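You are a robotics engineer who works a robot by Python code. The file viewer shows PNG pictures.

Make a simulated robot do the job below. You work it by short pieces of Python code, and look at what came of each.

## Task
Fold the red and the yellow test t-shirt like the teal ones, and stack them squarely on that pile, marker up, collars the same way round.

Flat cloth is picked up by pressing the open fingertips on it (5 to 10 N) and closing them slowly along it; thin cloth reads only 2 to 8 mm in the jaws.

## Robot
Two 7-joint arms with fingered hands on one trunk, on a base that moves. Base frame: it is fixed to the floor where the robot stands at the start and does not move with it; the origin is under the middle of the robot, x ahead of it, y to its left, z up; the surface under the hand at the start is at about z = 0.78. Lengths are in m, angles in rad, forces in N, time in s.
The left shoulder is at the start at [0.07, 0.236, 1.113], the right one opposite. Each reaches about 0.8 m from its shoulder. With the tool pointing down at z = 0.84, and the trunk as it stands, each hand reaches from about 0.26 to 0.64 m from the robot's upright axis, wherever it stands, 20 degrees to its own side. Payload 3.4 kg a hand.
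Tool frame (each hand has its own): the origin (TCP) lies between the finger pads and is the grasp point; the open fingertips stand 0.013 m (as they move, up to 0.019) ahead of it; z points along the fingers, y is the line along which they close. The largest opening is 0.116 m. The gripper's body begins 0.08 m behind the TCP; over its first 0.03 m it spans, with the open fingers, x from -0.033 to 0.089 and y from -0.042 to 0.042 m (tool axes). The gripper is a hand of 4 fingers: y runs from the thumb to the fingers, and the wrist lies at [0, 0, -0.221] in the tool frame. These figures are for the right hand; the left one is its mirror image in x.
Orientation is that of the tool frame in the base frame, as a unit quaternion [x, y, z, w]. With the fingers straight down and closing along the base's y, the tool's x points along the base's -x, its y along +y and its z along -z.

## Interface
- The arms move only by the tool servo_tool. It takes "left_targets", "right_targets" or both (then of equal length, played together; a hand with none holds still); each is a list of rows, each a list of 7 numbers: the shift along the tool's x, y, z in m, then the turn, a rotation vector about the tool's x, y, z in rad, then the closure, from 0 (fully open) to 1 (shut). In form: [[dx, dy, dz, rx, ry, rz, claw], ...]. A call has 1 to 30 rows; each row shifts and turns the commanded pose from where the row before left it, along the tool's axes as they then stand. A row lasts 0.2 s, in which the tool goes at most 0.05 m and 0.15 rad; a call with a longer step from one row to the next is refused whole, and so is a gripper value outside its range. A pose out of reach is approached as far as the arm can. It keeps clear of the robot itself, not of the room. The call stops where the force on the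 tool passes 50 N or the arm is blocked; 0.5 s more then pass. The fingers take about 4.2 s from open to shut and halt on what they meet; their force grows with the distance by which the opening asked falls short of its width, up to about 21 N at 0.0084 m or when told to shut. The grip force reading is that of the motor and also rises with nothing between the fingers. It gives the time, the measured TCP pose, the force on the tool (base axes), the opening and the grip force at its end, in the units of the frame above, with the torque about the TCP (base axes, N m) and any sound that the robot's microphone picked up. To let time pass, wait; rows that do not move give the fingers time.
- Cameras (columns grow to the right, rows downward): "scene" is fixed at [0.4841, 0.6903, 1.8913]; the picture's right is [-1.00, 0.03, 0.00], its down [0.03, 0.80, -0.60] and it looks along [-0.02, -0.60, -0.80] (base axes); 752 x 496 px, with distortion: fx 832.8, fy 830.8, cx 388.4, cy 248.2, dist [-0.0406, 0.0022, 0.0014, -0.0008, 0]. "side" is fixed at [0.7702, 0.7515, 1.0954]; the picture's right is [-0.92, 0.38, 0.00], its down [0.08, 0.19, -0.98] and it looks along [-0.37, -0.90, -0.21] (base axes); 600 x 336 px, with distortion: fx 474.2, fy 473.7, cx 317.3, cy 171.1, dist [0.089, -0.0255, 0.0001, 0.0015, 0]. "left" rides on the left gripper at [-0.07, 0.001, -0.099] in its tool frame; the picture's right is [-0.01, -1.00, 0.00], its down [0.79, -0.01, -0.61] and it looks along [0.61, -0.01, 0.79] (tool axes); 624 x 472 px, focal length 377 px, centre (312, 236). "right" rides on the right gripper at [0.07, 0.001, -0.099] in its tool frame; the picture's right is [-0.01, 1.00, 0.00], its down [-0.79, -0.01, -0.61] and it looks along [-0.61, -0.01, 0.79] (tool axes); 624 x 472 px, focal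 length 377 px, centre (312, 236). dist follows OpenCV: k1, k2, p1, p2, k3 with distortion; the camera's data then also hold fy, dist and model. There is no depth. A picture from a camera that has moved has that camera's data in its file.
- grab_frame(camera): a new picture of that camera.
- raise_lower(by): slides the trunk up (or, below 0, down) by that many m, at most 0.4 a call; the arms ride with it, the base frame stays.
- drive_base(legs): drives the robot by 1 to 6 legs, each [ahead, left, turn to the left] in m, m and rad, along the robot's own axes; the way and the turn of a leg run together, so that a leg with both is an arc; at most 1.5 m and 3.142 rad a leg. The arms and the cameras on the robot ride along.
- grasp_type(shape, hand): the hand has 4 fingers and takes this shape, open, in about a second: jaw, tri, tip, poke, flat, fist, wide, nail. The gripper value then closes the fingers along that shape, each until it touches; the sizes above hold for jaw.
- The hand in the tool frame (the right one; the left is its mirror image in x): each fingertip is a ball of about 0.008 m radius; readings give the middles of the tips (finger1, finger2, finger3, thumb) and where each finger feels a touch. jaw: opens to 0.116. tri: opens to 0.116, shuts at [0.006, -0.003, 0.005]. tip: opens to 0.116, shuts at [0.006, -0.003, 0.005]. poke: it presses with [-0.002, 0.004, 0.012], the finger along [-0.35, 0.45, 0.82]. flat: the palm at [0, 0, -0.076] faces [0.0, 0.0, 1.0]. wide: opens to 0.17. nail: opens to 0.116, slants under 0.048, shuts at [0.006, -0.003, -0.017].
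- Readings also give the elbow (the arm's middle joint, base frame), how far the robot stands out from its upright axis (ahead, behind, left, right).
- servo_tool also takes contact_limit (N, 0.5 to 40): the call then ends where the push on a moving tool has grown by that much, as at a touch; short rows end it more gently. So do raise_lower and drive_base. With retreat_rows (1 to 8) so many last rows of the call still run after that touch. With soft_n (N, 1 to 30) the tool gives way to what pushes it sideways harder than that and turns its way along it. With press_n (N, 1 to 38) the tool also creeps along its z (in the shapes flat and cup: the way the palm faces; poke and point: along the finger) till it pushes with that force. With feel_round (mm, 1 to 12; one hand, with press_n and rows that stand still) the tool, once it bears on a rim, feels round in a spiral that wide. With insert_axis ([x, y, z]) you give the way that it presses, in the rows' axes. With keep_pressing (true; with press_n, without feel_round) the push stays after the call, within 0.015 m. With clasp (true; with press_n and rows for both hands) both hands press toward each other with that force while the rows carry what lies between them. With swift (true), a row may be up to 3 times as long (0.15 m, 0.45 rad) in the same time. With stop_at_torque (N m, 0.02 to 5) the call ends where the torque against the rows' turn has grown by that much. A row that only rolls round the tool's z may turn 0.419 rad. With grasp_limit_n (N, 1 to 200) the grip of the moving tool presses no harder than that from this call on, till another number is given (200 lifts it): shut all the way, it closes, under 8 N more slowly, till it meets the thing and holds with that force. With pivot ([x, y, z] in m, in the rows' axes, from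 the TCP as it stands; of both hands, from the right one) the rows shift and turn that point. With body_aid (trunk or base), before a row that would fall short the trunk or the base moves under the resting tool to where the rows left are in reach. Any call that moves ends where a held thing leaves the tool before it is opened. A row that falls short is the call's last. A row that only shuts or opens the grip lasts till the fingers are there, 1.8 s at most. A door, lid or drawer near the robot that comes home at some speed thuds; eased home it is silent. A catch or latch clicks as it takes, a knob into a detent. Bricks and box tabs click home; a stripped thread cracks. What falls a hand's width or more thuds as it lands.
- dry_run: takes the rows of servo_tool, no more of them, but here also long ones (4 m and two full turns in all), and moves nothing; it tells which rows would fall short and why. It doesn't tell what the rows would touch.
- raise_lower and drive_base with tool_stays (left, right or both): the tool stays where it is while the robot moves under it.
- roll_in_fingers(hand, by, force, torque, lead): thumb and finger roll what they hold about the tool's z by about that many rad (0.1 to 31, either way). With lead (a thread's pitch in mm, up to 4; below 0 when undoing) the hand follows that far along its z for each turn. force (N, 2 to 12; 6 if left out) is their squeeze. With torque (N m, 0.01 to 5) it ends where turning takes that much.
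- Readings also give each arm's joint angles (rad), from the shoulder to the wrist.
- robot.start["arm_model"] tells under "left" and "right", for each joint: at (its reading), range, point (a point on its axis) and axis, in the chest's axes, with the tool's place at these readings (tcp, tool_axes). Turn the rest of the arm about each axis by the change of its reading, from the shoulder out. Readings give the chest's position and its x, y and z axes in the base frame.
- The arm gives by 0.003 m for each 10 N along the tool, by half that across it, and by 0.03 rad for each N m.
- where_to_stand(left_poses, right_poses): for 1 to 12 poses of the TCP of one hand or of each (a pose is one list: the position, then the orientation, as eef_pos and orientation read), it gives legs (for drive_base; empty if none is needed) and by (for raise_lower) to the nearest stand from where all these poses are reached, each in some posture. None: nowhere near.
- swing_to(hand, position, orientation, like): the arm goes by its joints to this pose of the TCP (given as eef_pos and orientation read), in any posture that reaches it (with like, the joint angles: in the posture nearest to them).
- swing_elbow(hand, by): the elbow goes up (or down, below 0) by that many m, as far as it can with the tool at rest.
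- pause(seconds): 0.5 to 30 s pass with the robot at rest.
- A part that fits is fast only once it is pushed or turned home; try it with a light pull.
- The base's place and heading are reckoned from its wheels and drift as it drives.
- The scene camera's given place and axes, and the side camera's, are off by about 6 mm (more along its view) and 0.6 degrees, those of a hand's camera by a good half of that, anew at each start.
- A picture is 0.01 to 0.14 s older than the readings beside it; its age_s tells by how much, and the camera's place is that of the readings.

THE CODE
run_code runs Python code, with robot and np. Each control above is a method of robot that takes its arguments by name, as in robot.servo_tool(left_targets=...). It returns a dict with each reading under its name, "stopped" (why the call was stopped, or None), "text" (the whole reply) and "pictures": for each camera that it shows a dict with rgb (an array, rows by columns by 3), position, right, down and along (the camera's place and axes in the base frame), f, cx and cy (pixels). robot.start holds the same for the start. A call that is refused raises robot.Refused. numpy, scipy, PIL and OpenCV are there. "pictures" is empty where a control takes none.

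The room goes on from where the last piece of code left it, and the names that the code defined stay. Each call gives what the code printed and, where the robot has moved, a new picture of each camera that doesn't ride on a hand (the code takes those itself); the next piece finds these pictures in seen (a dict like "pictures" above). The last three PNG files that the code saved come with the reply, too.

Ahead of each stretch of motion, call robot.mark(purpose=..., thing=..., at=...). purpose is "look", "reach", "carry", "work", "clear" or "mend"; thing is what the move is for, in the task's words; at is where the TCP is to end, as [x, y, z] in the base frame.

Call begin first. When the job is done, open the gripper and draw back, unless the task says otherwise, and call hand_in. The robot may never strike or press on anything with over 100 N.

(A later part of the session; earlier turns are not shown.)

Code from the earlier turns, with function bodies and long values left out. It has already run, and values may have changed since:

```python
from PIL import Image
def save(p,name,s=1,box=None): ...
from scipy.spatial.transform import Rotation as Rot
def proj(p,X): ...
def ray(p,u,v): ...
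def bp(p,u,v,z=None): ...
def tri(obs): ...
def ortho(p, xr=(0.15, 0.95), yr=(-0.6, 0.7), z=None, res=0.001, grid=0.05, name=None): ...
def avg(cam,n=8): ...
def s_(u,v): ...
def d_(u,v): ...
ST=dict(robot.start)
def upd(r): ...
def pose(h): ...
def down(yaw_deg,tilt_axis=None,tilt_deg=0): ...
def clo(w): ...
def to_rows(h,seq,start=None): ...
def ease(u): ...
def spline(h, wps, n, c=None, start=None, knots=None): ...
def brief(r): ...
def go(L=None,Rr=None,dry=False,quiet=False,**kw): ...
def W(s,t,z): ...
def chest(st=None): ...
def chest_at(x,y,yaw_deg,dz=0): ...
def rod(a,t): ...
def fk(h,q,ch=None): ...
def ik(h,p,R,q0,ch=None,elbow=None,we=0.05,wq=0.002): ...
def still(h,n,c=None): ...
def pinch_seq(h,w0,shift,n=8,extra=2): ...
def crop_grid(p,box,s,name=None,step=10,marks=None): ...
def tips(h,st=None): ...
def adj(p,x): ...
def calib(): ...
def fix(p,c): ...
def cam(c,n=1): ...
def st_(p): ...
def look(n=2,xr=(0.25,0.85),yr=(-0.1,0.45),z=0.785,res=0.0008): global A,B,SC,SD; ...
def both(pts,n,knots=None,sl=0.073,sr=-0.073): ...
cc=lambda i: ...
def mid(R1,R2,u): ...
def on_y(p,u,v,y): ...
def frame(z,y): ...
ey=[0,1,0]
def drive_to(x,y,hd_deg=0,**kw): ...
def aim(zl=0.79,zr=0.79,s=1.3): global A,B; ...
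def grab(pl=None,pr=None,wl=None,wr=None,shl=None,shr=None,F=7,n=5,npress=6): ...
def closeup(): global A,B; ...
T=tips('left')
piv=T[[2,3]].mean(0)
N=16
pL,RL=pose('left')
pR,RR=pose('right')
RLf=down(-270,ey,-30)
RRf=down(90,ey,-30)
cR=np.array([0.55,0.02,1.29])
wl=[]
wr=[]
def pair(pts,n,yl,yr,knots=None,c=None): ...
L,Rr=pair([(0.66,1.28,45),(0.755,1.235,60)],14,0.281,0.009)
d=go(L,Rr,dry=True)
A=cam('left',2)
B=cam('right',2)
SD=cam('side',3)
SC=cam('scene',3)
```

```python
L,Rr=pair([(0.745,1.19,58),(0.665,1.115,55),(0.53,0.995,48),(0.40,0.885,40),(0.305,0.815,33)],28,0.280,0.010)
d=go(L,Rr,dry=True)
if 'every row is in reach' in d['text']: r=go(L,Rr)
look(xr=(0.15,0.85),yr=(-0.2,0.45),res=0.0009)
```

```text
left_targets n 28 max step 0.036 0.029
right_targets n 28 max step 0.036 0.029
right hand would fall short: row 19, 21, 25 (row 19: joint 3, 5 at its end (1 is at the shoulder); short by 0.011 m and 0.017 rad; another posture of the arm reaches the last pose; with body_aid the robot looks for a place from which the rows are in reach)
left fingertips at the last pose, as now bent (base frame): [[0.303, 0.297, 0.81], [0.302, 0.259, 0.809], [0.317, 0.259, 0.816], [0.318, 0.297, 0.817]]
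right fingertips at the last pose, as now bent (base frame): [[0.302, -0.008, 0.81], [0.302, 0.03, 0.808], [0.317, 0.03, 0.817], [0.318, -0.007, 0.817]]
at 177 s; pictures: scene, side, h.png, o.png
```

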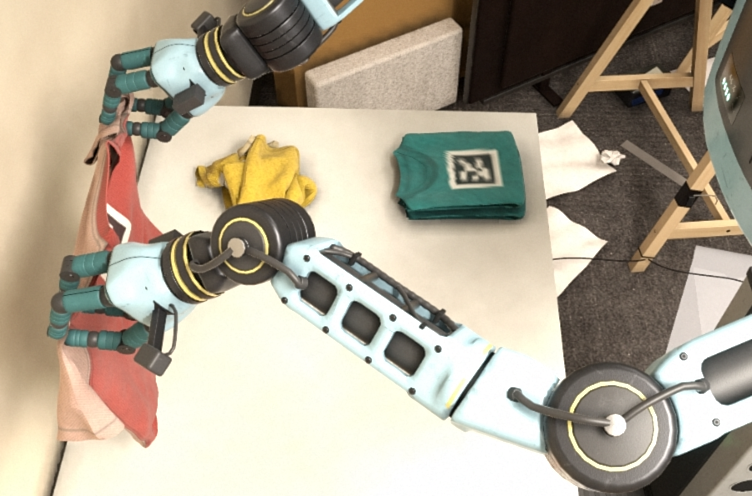

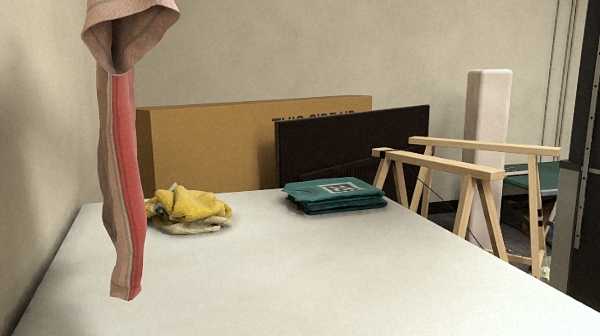

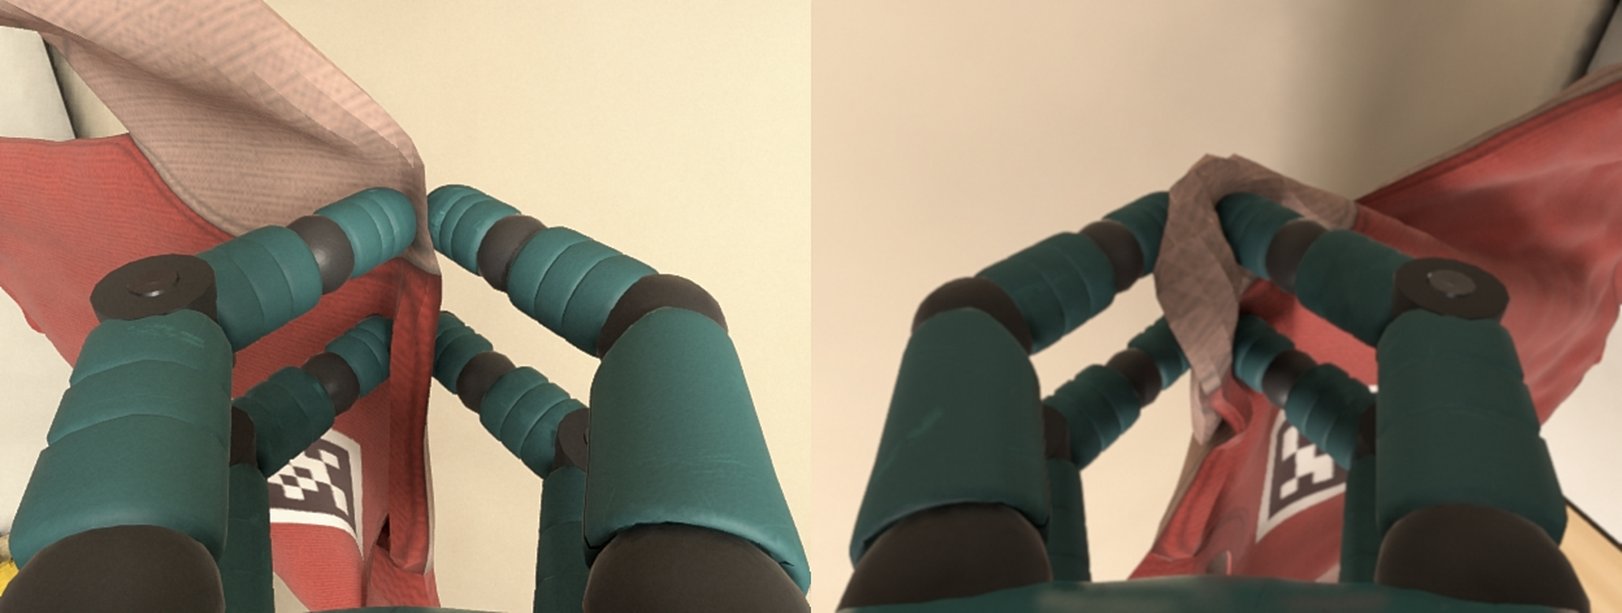

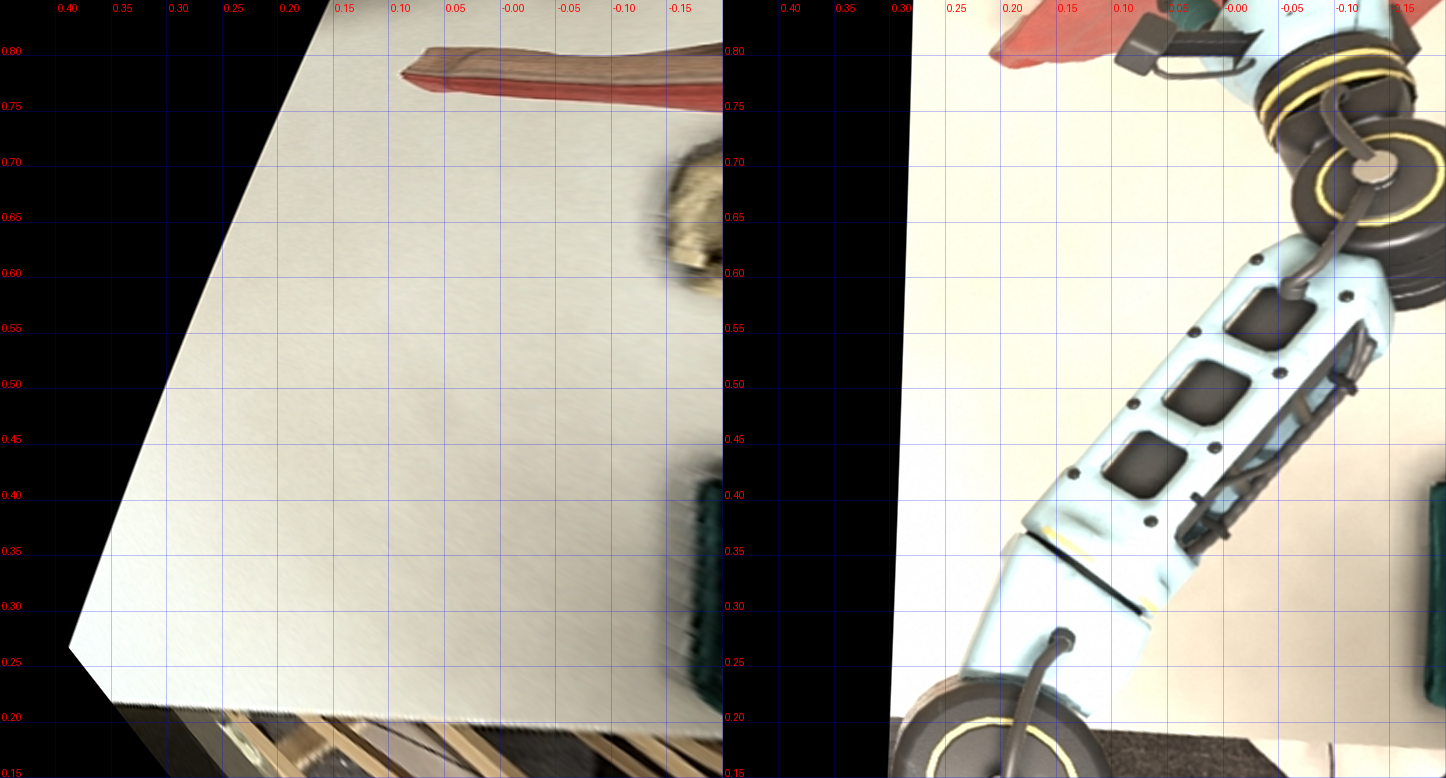

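```python
done=False
for ps in [(55,45,34,28,28),(55,42,28,22,22),(52,36,20,15,15)]:
    L,Rr=pair([(x,z,p) for (x,z),p in zip([(0.745,1.19),(0.665,1.115),(0.53,0.995),(0.40,0.885),(0.305,0.813)],ps)],28,0.280,0.010)
    d=go(L,Rr,dry=True)
    if 'every row is in reach' in d['text']:
        print(ps); r=go(L,Rr); done=True; break
look(xr=(0.15,0.85),yr=(-0.2,0.45),res=0.0009)
```

```text
left_targets n 28 max step 0.036 0.043
right_targets n 28 max step 0.036 0.043
right hand would fall short: row 28 (row 28: joint 3, 5 at its end (1 is at the shoulder); short by 0.01 m and 0.017 rad; another posture of the arm reaches the last pose; with body_aid the robot looks for a place from which the rows are in reach)
left fingertips at the last pose, as now bent (base frame): [[0.303, 0.297, 0.808], [0.302, 0.259, 0.807], [0.317, 0.259, 0.813], [0.318, 0.297, 0.814]]
right fingertips at the last pose, as now bent (base frame): [[0.302, -0.008, 0.808], [0.301, 0.03, 0.806], [0.317, 0.03, 0.814], [0.318, -0.007, 0.814]]
left_targets n 28 max step 0.036 0.055
right_targets n 28 max step 0.036 0.055
every row is in reach
left fingertips at the last pose, as now bent (base frame): [[0.303, 0.297, 0.808], [0.301, 0.259, 0.807], [0.317, 0.259, 0.812], [0.318, 0.297, 0.813]]
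right fingertips at the last pose, as now bent (base frame): [[0.301, -0.008, 0.808], [0.301, 0.03, 0.807], [0.317, 0.03, 0.813], [0.318, -0.007, 0.813]]
(55, 42, 28, 22, 22)
t 183.7 stopped: None base [-0.0186, 0.1215, -0.009] chest z 1.3842
  left [0.3066, 0.2781, 0.8113] F [1.0, -0.5, 1.2] w 0.0125 g 21.1 q [0.384, 0.744, -1.506, 1.758, 0.045, -1.023, -1.625] elb [0.136, 0.52, 1.18]
  right [0.3057, 0.0112, 0.8114] F [2.0, 0.9, 1.2] w 0.0129 g 20.8 q [1.028, 0.391, -2.309, 1.693, -2.861, 1.004, 2.103] elb [0.257, -0.202, 1.233]
  | left joints allow a turn about the tool's z of: [2.094, -4.363]
  | right joints allow a turn about the tool's z of: [0.873, -5.236]
at 184 s; pictures: scene, side, h.png, o.png
```

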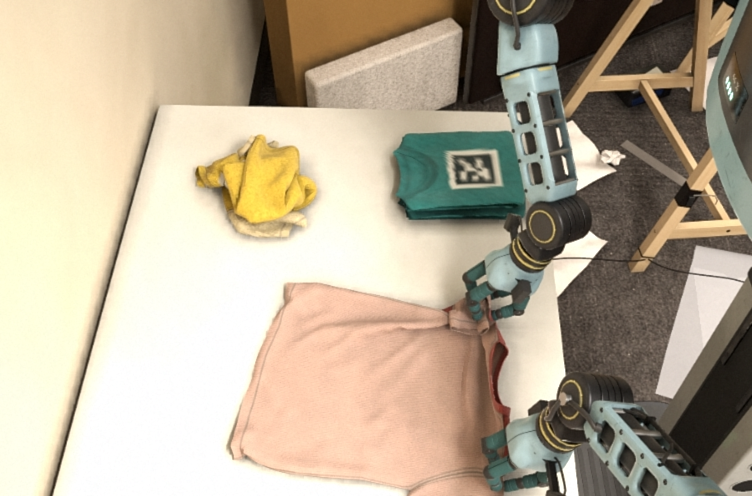

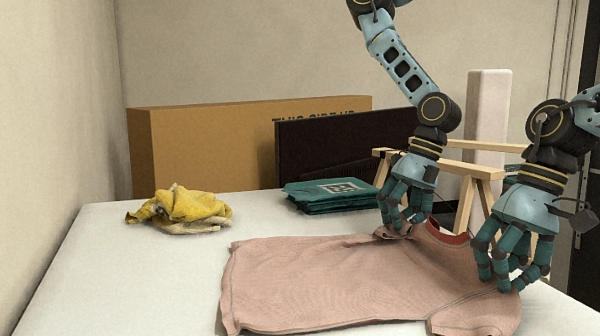

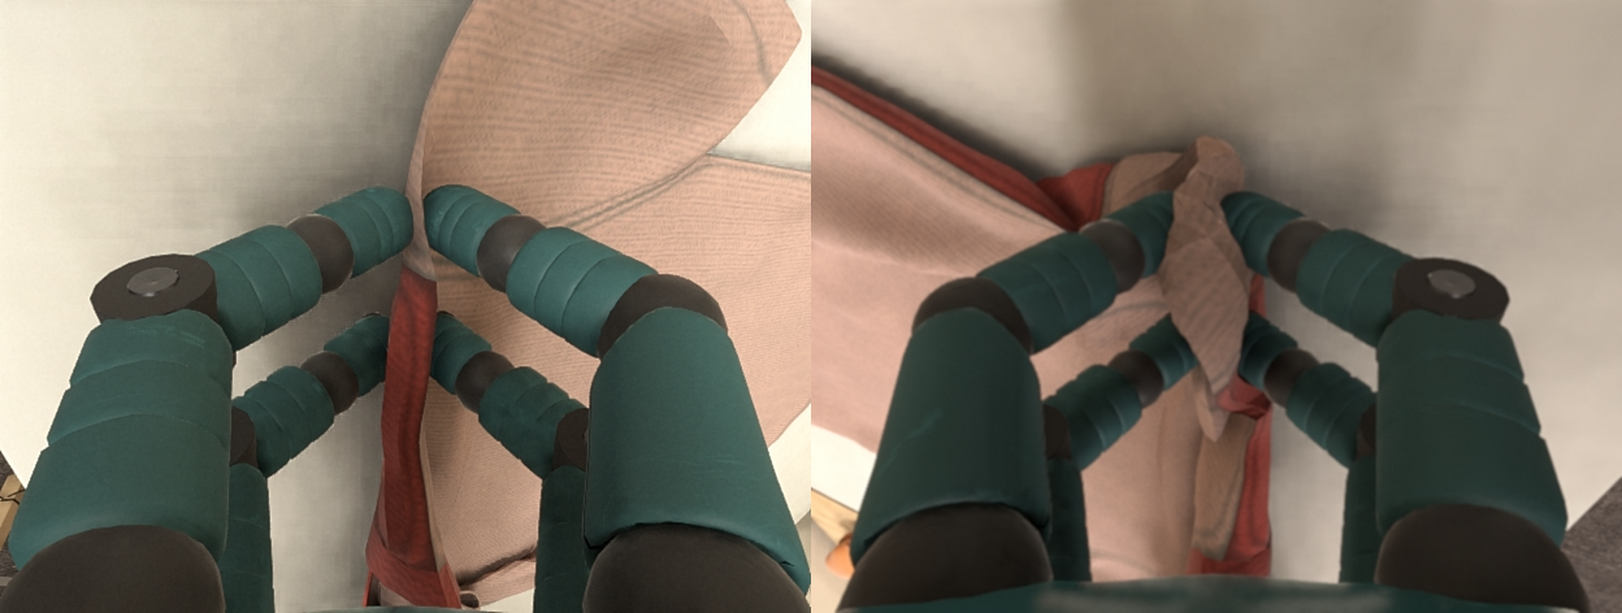

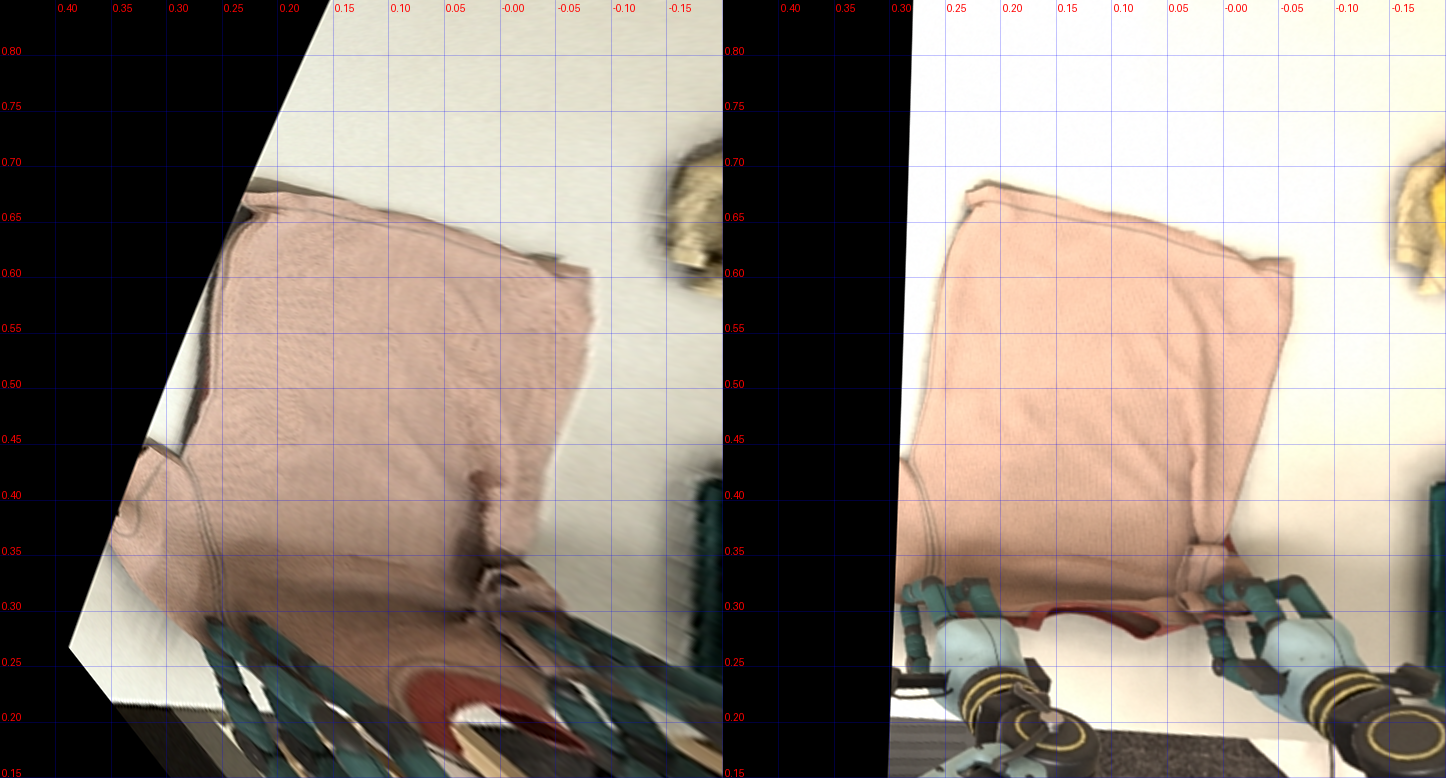

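```python
cc=lambda u:clo(min(0.036,0.11*u))
L,Rr=pair([(0.298,0.811,12),(0.28,0.810,0),(0.245,0.813,-8),(0.25,0.90,0)],20,0.279,0.011,knots=[0,.25,.45,.7,1],c=cc)
d=go(L,Rr,dry=True)
if 'every row is in reach' in d['text']: r=go(L,Rr)
look(xr=(0.15,0.85),yr=(-0.2,0.45),res=0.0009)
```

```text
left_targets n 20 max step 0.016 0.08
right_targets n 20 max step 0.016 0.08
every row is in reach
left fingertips at the last pose, as now bent (base frame): [[0.244, 0.297, 0.899], [0.243, 0.259, 0.897], [0.258, 0.259, 0.896], [0.26, 0.297, 0.898]]
right fingertips at the last pose, as now bent (base frame): [[0.244, -0.008, 0.898], [0.243, 0.03, 0.898], [0.261, 0.03, 0.897], [0.262, -0.007, 0.897]]
t 189.2 stopped: None base [-0.0186, 0.1215, -0.009] chest z 1.3828
  left [0.2503, 0.2785, 0.899] F [0.0, -0.6, 0.3] w 0.0351 g 0.1 q [0.545, 0.892, -1.456, 2.098, 0.658, -1.321, -1.841] elb [0.156, 0.551, 1.219]
  right [0.2506, 0.0112, 0.9] F [-0.2, -0.2, 0.0] w 0.0343 g 0.1 q [1.199, 0.586, -2.142, 2.028, -2.269, 1.084, 1.71] elb [0.263, -0.248, 1.281]
  | left joints allow a turn about the tool's z of: [1.745, -5.934]
  | right joints allow a turn about the tool's z of: [2.094, -5.061]
at 189 s; pictures: scene, side, h.png, o.png
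```

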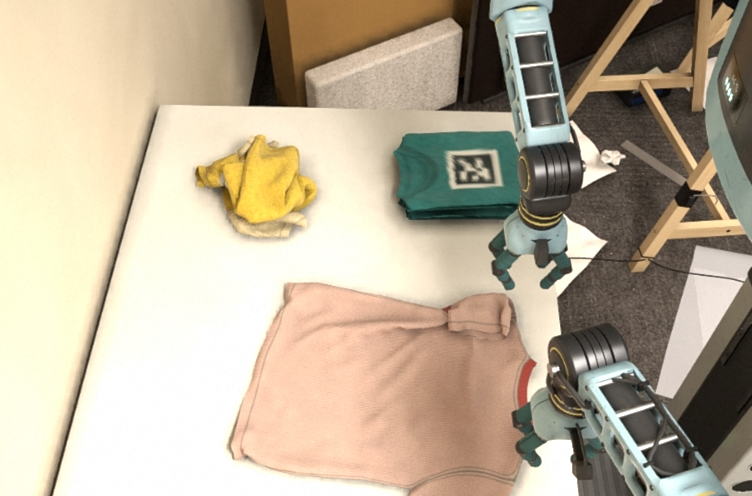

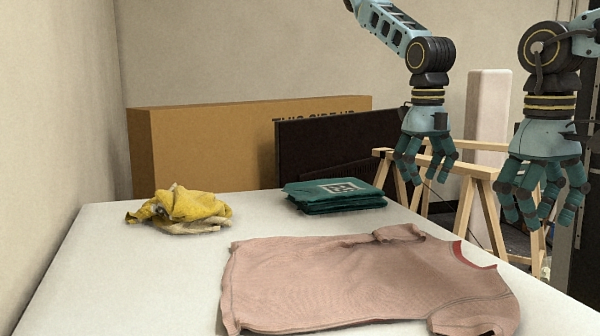

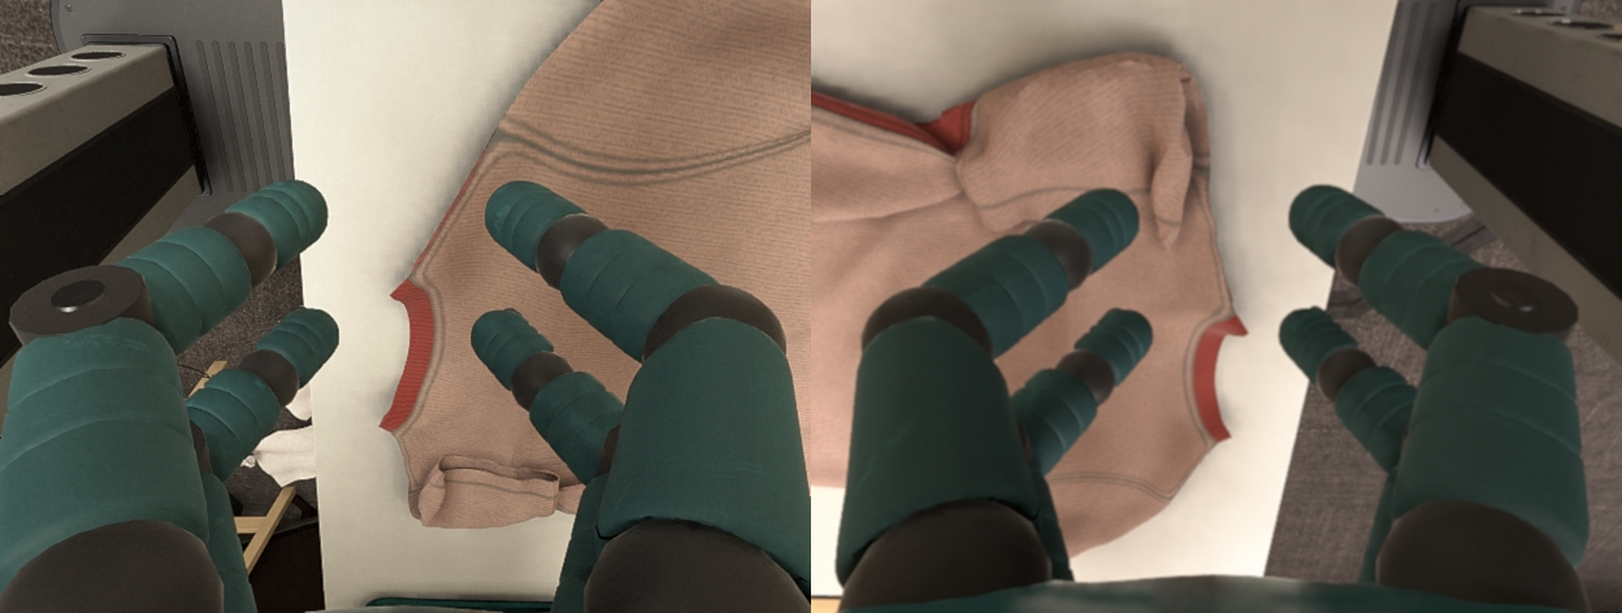

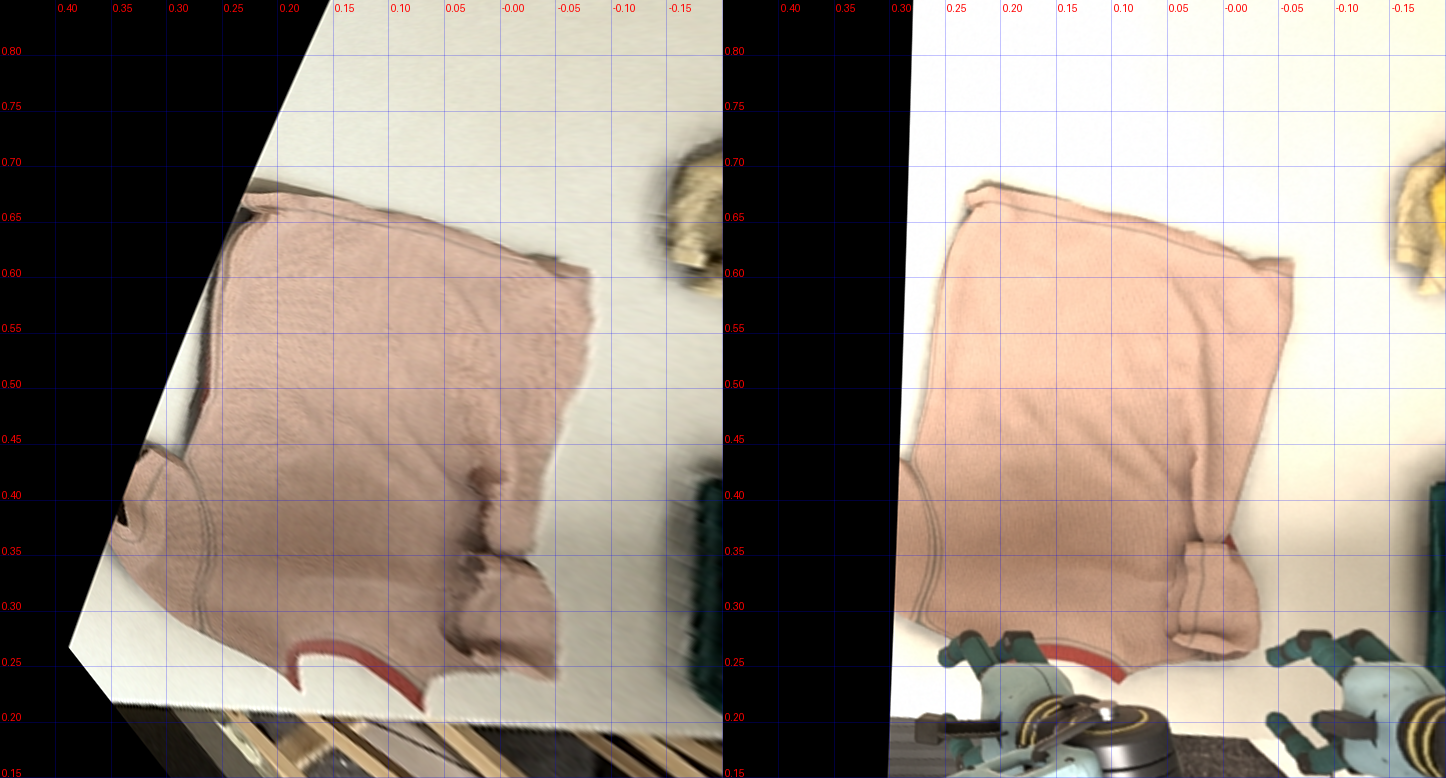

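```python
look(4,xr=(0.15,0.85),yr=(-0.45,0.45),z=0.784,res=0.001)
save(np.hstack([np.array(Image.fromarray(SC['rgb']).resize((1128,744)))]),'s.png')
print({k:ST[k] for k in ST if k not in('text','pictures')})
```

```text
{'stopped': None, 'time_s': 189.2, 'left_eef_pos': [0.2503, 0.2785, 0.899], 'left_orientation': [-0.706, 0.708, 0.002, -0.001], 'left_force': [0.0, -0.6, 0.3], 'left_torque': [0.06, 0.02, -0.01], 'left_width': 0.0351, 'left_grasp_force': 0.1, 'left_shape': 'jaw', 'left_fingertips': [[-0.0191, 0.0265, 0.0052], [0.0193, 0.0264, 0.0054], [0.0186, -0.0261, 0.005], [-0.0188, -0.0251, 0.0053]], 'left_joint angles': [0.545, 0.892, -1.456, 2.098, 0.658, -1.321, -1.841], 'left_elbow': [0.156, 0.551, 1.219], 'right_eef_pos': [0.2506, 0.0112, 0.9], 'right_orientation': [-0.706, 0.708, 0.0, -0.002], 'right_force': [-0.2, -0.2, 0.0], 'right_torque': [0.03, -0.04, -0.02], 'right_width': 0.0343, 'right_grasp_force': 0.1, 'right_shape': 'jaw', 'right_fingertips': [[0.0189, 0.0259, 0.0053], [-0.0197, 0.0258, 0.0055], [-0.0191, -0.026, 0.0046], [0.0176, -0.0262, 0.0055]], 'right_joint angles': [1.199, 0.586, -2.142, 2.028, -2.269, 1.084, 1.71], 'right_elbow': [0.263, -0.248, 1.281], 'trunk travel left (down, up)': [-0.89, 0.05], 'robot x, y, heading': [-0.0186, 0.1215, -0.009], 'stands out': [0.36, 0.26, 0.5, 0.44], 'chest position': [-0.0198, 0.1224, 1.3828], 'chest axes': [[0.9999, -0.0109, -0.0019], [0.0109, 0.9999, -0.0003], [0.0019, 0.0003, 1.0]], 'arm_model': {'left': {'at': [2.38901, 1.15646, -2.09893, 1.88356, 1.93138, -1.70013, 2.23751], 'range': [[-1.15192, 2.96706], [-0.40143, 2.56563], [-2.56563, 2.56563], [0.03491, 2.51327], [-2.86234, 2.86234], [-2.00713, 2.00713], [-3.00197, 3.00197]], 'point': [[0.0669, 0.1685, 0.0004], [0.0669, 0.2354, 0.0004], [0.0895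, 0.3105, 0.0246], [0.168, 0.4757, 0.0879], [0.2592, 0.4381, 0.1109], [0.42, 0.3117, 0.1383], [0.4203, 0.3118, 0.0833]], 'axis': [[0.0, -1.0, -0.0006], [-0.7318, -0.0004, 0.6815], [-0.2744, -0.9152, -0.2952], [0.3177, 0.2035, -0.9261], [-0.7792, 0.6126, -0.1327], [-0.6177, -0.7864, -0.0037], [-0.0052, -0.0006, 1.0]], 'slides': [False, False, False, False, False, False, False], 'tcp': [0.4211, 0.3119, -0.0831], 'tool_axes': [[-1.0, -0.001, -0.0052], [-0.001, 1.0, 0.0006], [0.0052, 0.0006, -1.0]], '_ax': [array([ 0.00000000e+00, -9.99999820e-01, -5.99999892e-04]), array([-7.31809642e-01, -4.00005270e-04,  6.81508979e-01]), array([-0.27439596, -0.91518653, -0.29519565]), array([ 0.31769893,  0.20349931, -0.92609687]), array([-0.77918415,  0.61258754, -0.1326973 ]), array([-0.61770249, -0.78640317, -0.00370001]), array([-5.19992876e-03, -5.99991780e-04,  9.99986300e-01])], '_pt': array([[6.690e-02, 1.685e-01, 4.000e-04],
       [6.690e-02, 2.354e-01, 4.000e-04],
       [8.950e-02, 3.105e-01, 2.460e-02],
       [1.680e-01, 4.757e-01, 8.790e-02],
       [2.592e-01, 4.381e-01, 1.109e-01],
       [4.200e-01, 3.117e-01, 1.383e-01],
       [4.203e-01, 3.118e-01, 8.330e-02]])}, 'right': {'at': [2.2157, 0.5051, -1.97117, 1.24163, -1.03044, 1.69716, 2.22844], 'range': [[-1.15192, 2.96706], [-0.40143, 2.56563], [-2.56563, 2.56563], [0.03491, 2.51327], [-2.86234, 2.86234], [-2.00713, 2.00713], [-3.00197, 3.00197]], 'point': [[0.0669, -0.1699, 0.0002], [0.0669, -0.2368, 0.0001], [0.1242, -0.2765, 0.0434], [0.2747, -0.3461, 0.1433], [0.3644, -0.3079, 0.1707], [0.5263, -0.1828, 0.1978], [0.5266, -0.1827, 0.1428]], 'axis': [[0.0, -1.0, -0.0006], [0.6034, 0.0005, -0.7975], [0.6979, -0.4843, 0.5277], [-0.4052, 0.3406, 0.8484], [0.7845, 0.6061, 0.1313], [-0.611, 0.7916, -0.0033], [0.0063, 0.0007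, -1.0]], 'slides': [False, False, False, False, False, False, False], 'tcp': [0.5277, -0.1826, -0.0236], 'tool_axes': [[-1.0, 0.0002, -0.0063], [0.0002, 1.0, 0.0007], [0.0063, 0.0007, -1.0]], '_ax': [array([ 0.00000000e+00, -9.99999820e-01, -5.99999892e-04]), array([ 6.03370417e-01,  4.99975487e-04, -7.97460901e-01]), array([ 0.69787272, -0.48428107,  0.52767937]), array([-0.40520447,  0.34060375,  0.84840935]), array([0.78448543, 0.60608874, 0.13129756]), array([-0.61101147,  0.79161486, -0.00330006]), array([ 6.29987344e-03,  6.99985937e-04, -9.99979911e-01])], '_pt': array([[ 6.690e-02, -1.699e-01,  2.000e-04],
       [ 6.690e-02, -2.368e-01,  1.000e-04],
       [ 1.242e-01, -2.765e-01,  4.340e-02],
       [ 2.747e-01, -3.461e-01,  1.433e-01],
       [ 3.644e-01, -3.079e-01,  1.707e-01],
       [ 5.263e-01, -1.828e-01,  1.978e-01],
       [ 5.266e-01, -1.827e-01,  1.428e-01]])}}, "left joints allow a turn about the tool's z of": [1.745, -5.934], "right joints allow a turn about the tool's z of": [2.094, -5.061], 'left_mean force': [-0.41, 1.17, -1.99], 'right_mean force': [-0.97, -0.55, -1.6], 'left hand out of reach, approached as far as the arm can': 'row 18 (row 18: the arm is stretched; short by 0.006 m and 0.0 rad)', 'stopped in leg 1': 'the held thing left the tool; the commanded pose is now the measured one'}
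at 189 s; pictures: h.png, o.png, s.png
```

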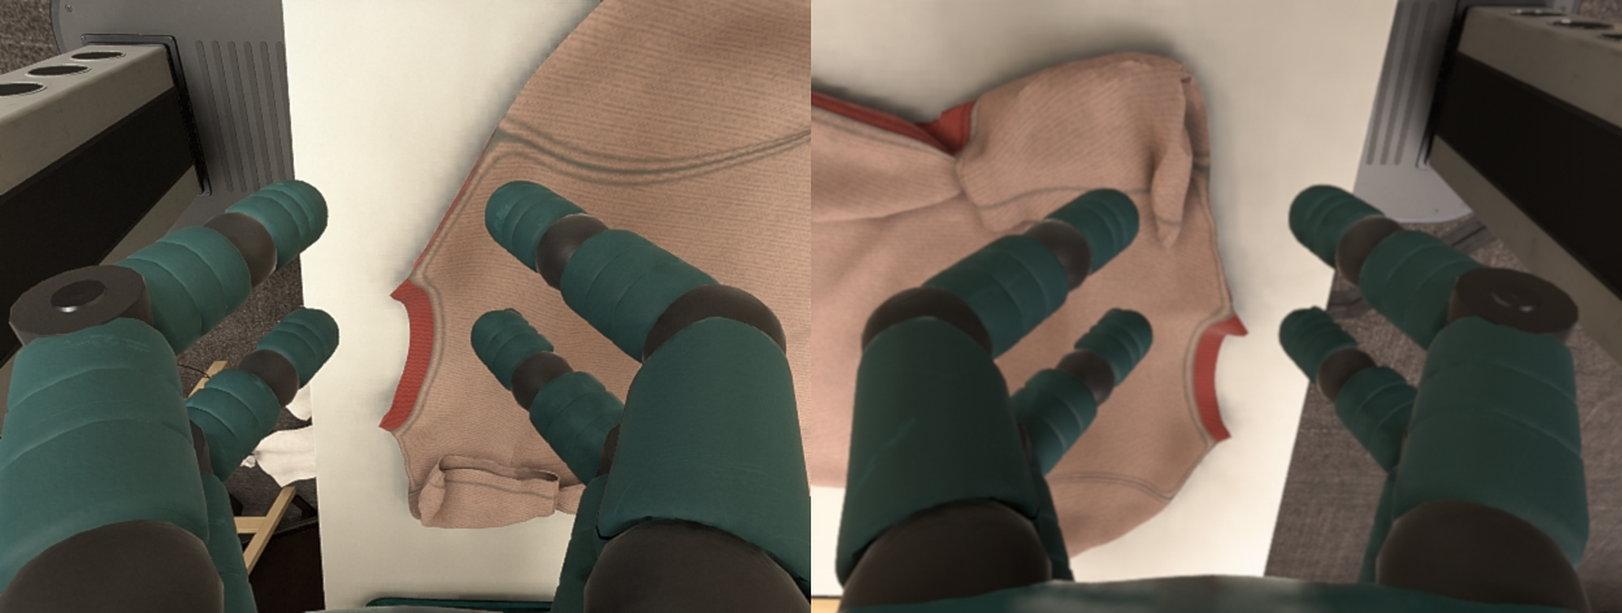

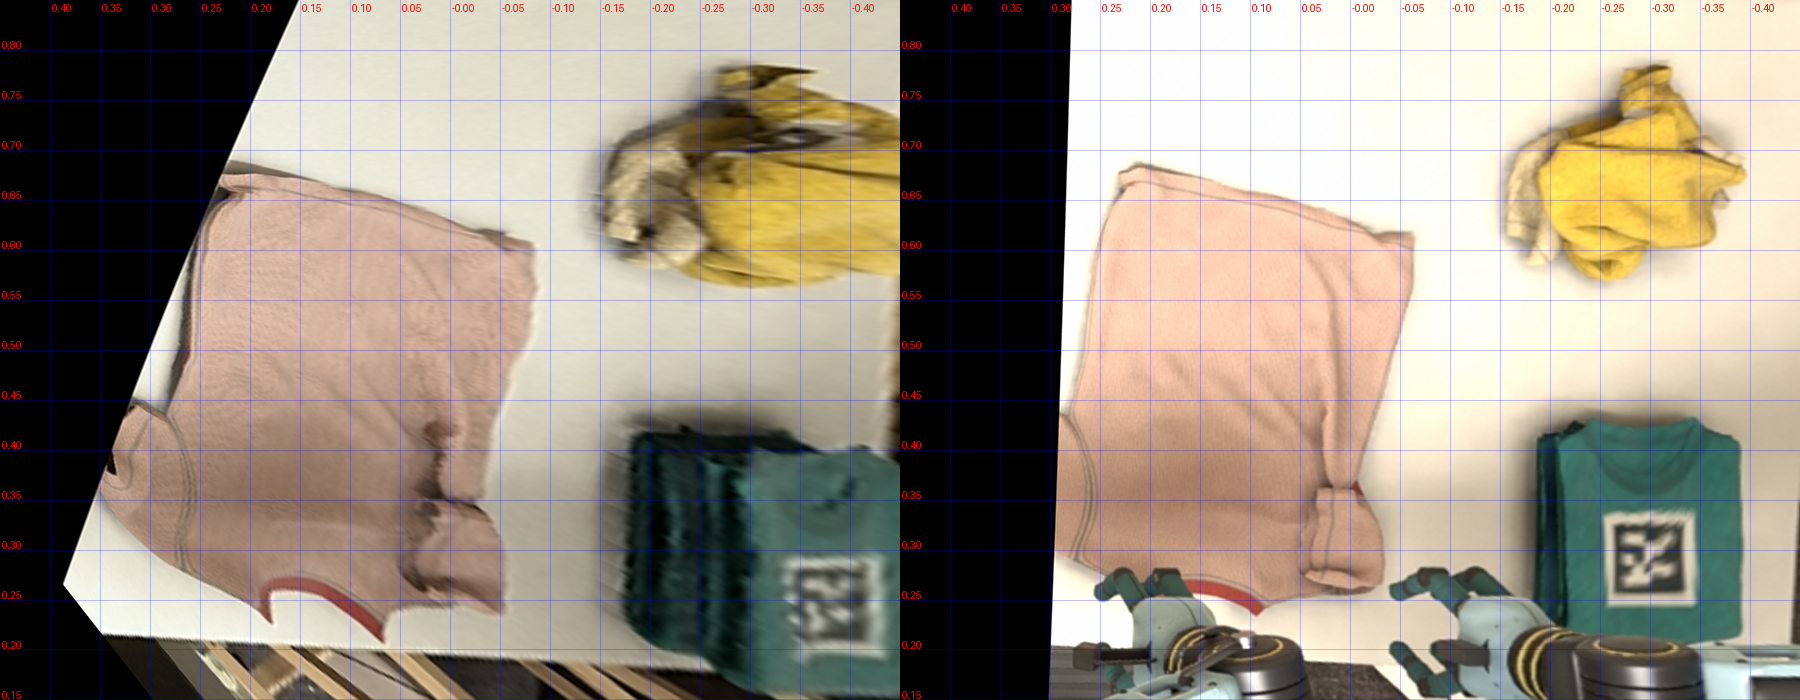

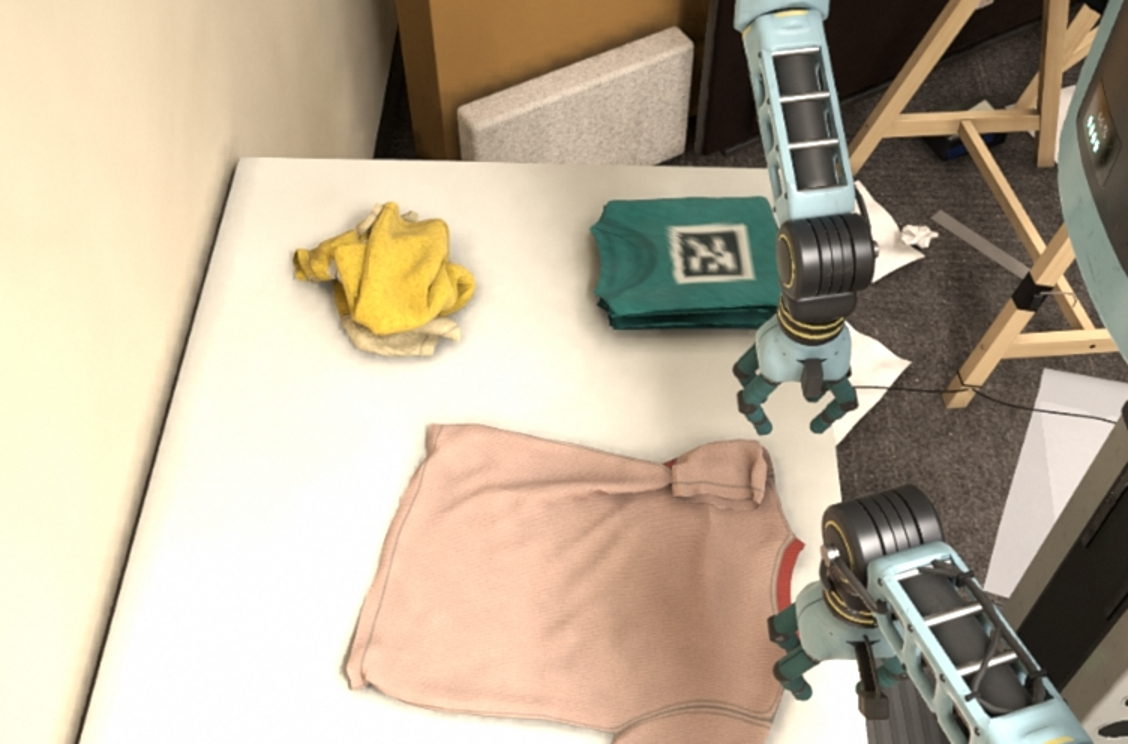

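```python
o1=ortho(B,xr=(0.2,0.55),yr=(-0.12,0.25),z=0.792,res=0.0005,grid=0.025)
o2=ortho(A,xr=(0.2,0.55),yr=(0.0,0.42),z=0.784,res=0.0005,grid=0.025)
save(np.hstack([o2,o1]),'o.png')
crop_grid(B,(0,20,360,260),4,'c.png',step=20)
save(SD,'s.png',2.5)
```

```text
at 189 s; pictures: o.png, c.png, s.png
```

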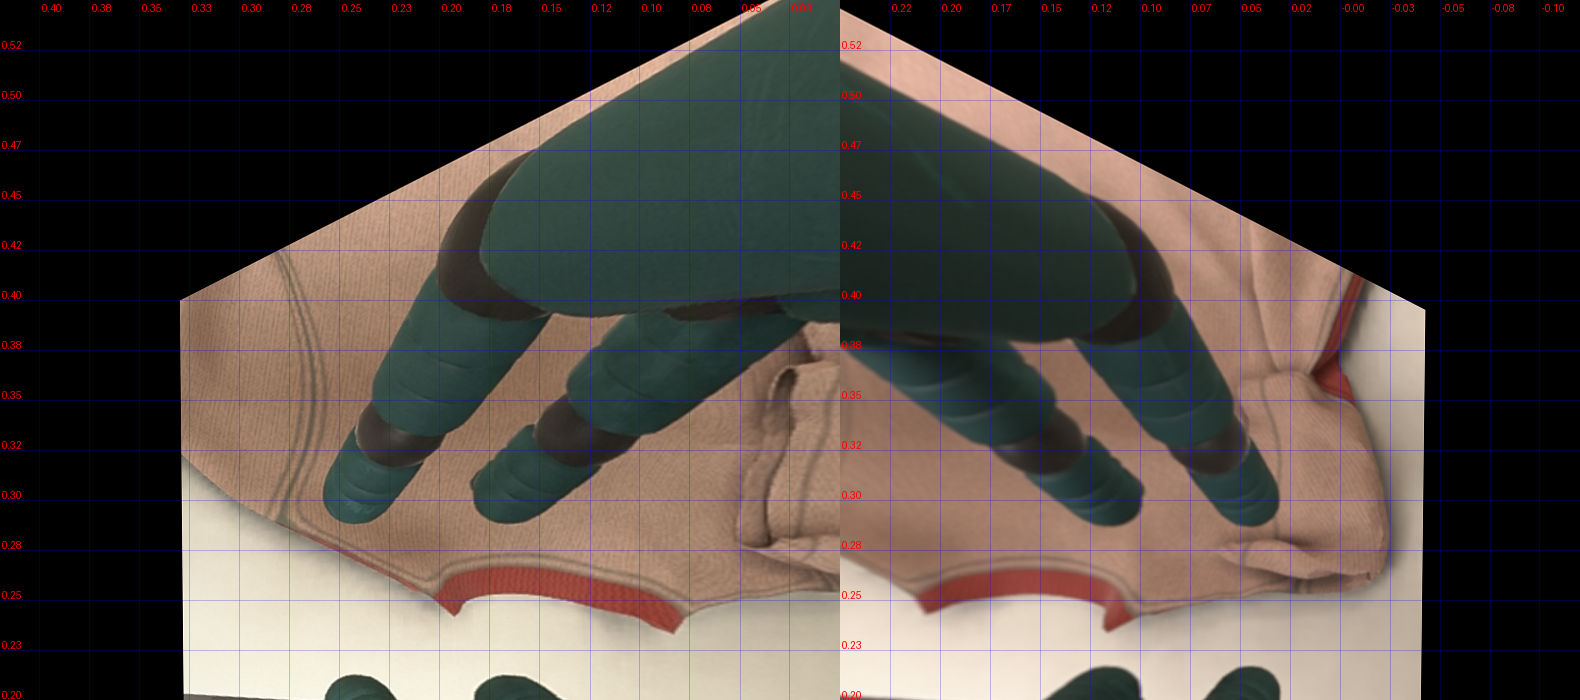

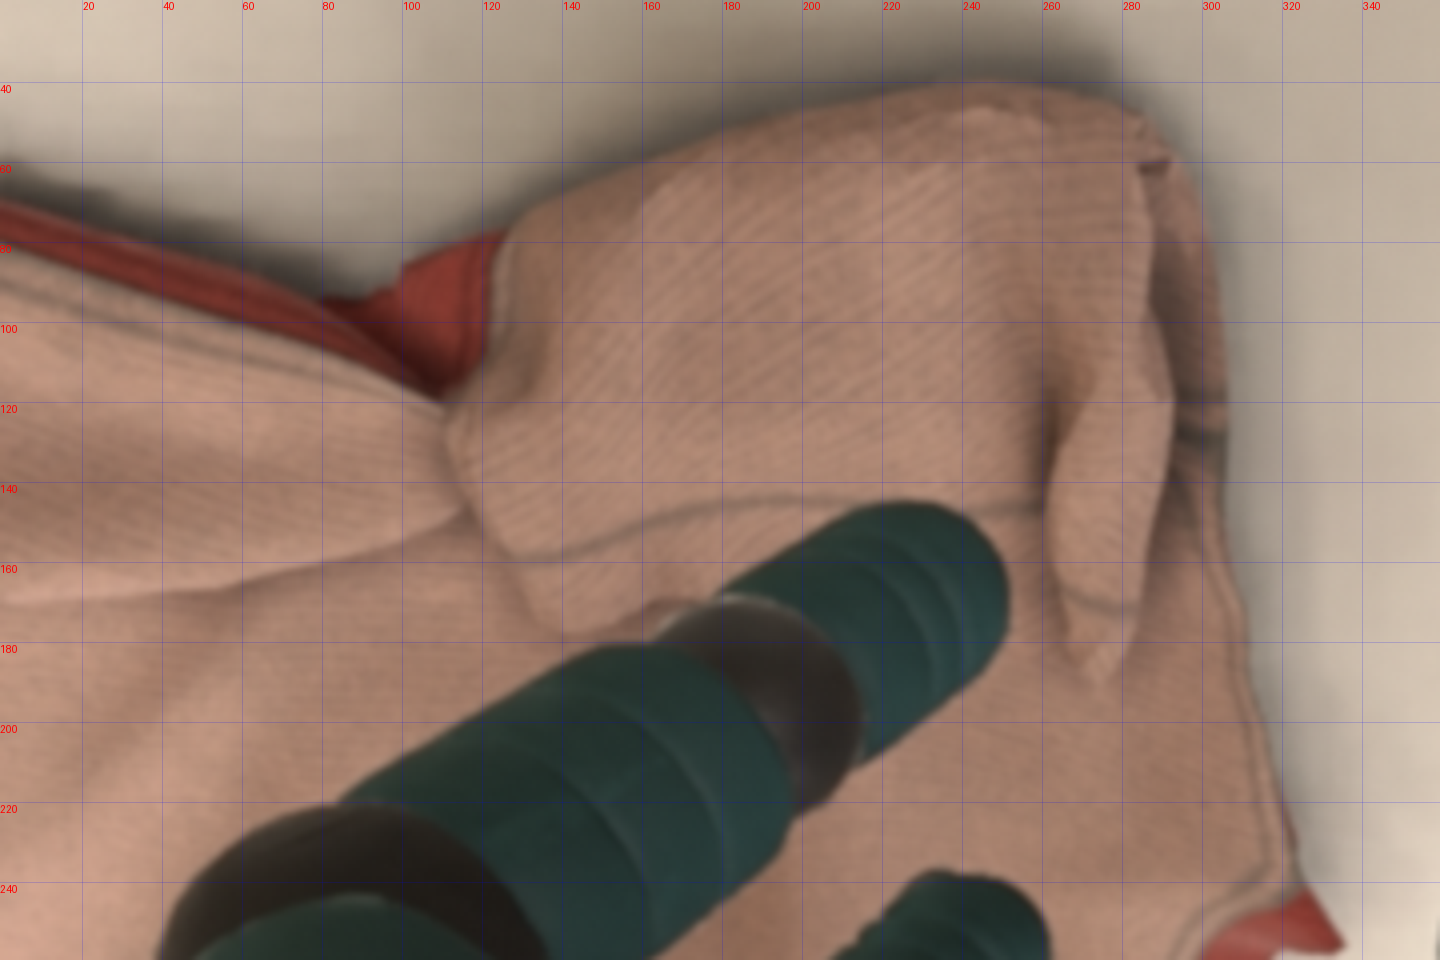

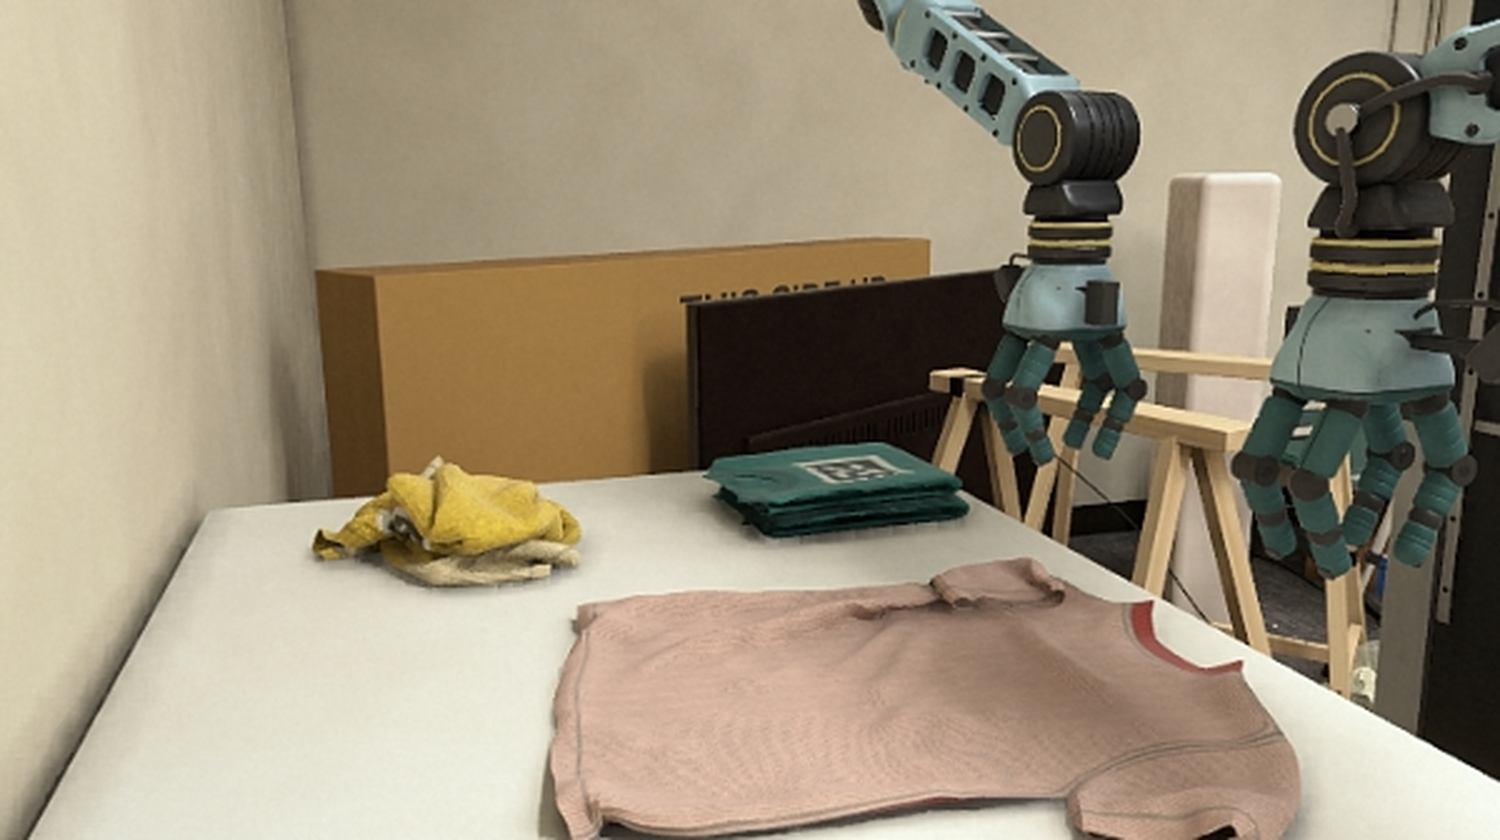

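```python
crop_grid(SC,(215,265,375,495),5,'a.png',step=10)
crop_grid(SC,(400,270,560,496),5,'b.png',step=10)
im=np.hstack([np.array(Image.open('a.png'))[:1130],np.array(Image.open('b.png'))[:1130]]); save(im,'o.png')
crop_grid(SD,(210,210,530,336),5.5,'c.png',step=10)
crop_grid(A,(280,60,624,420),3,'s.png',step=20)
```

```text
at 189 s; pictures: o.png, c.png, s.png
```

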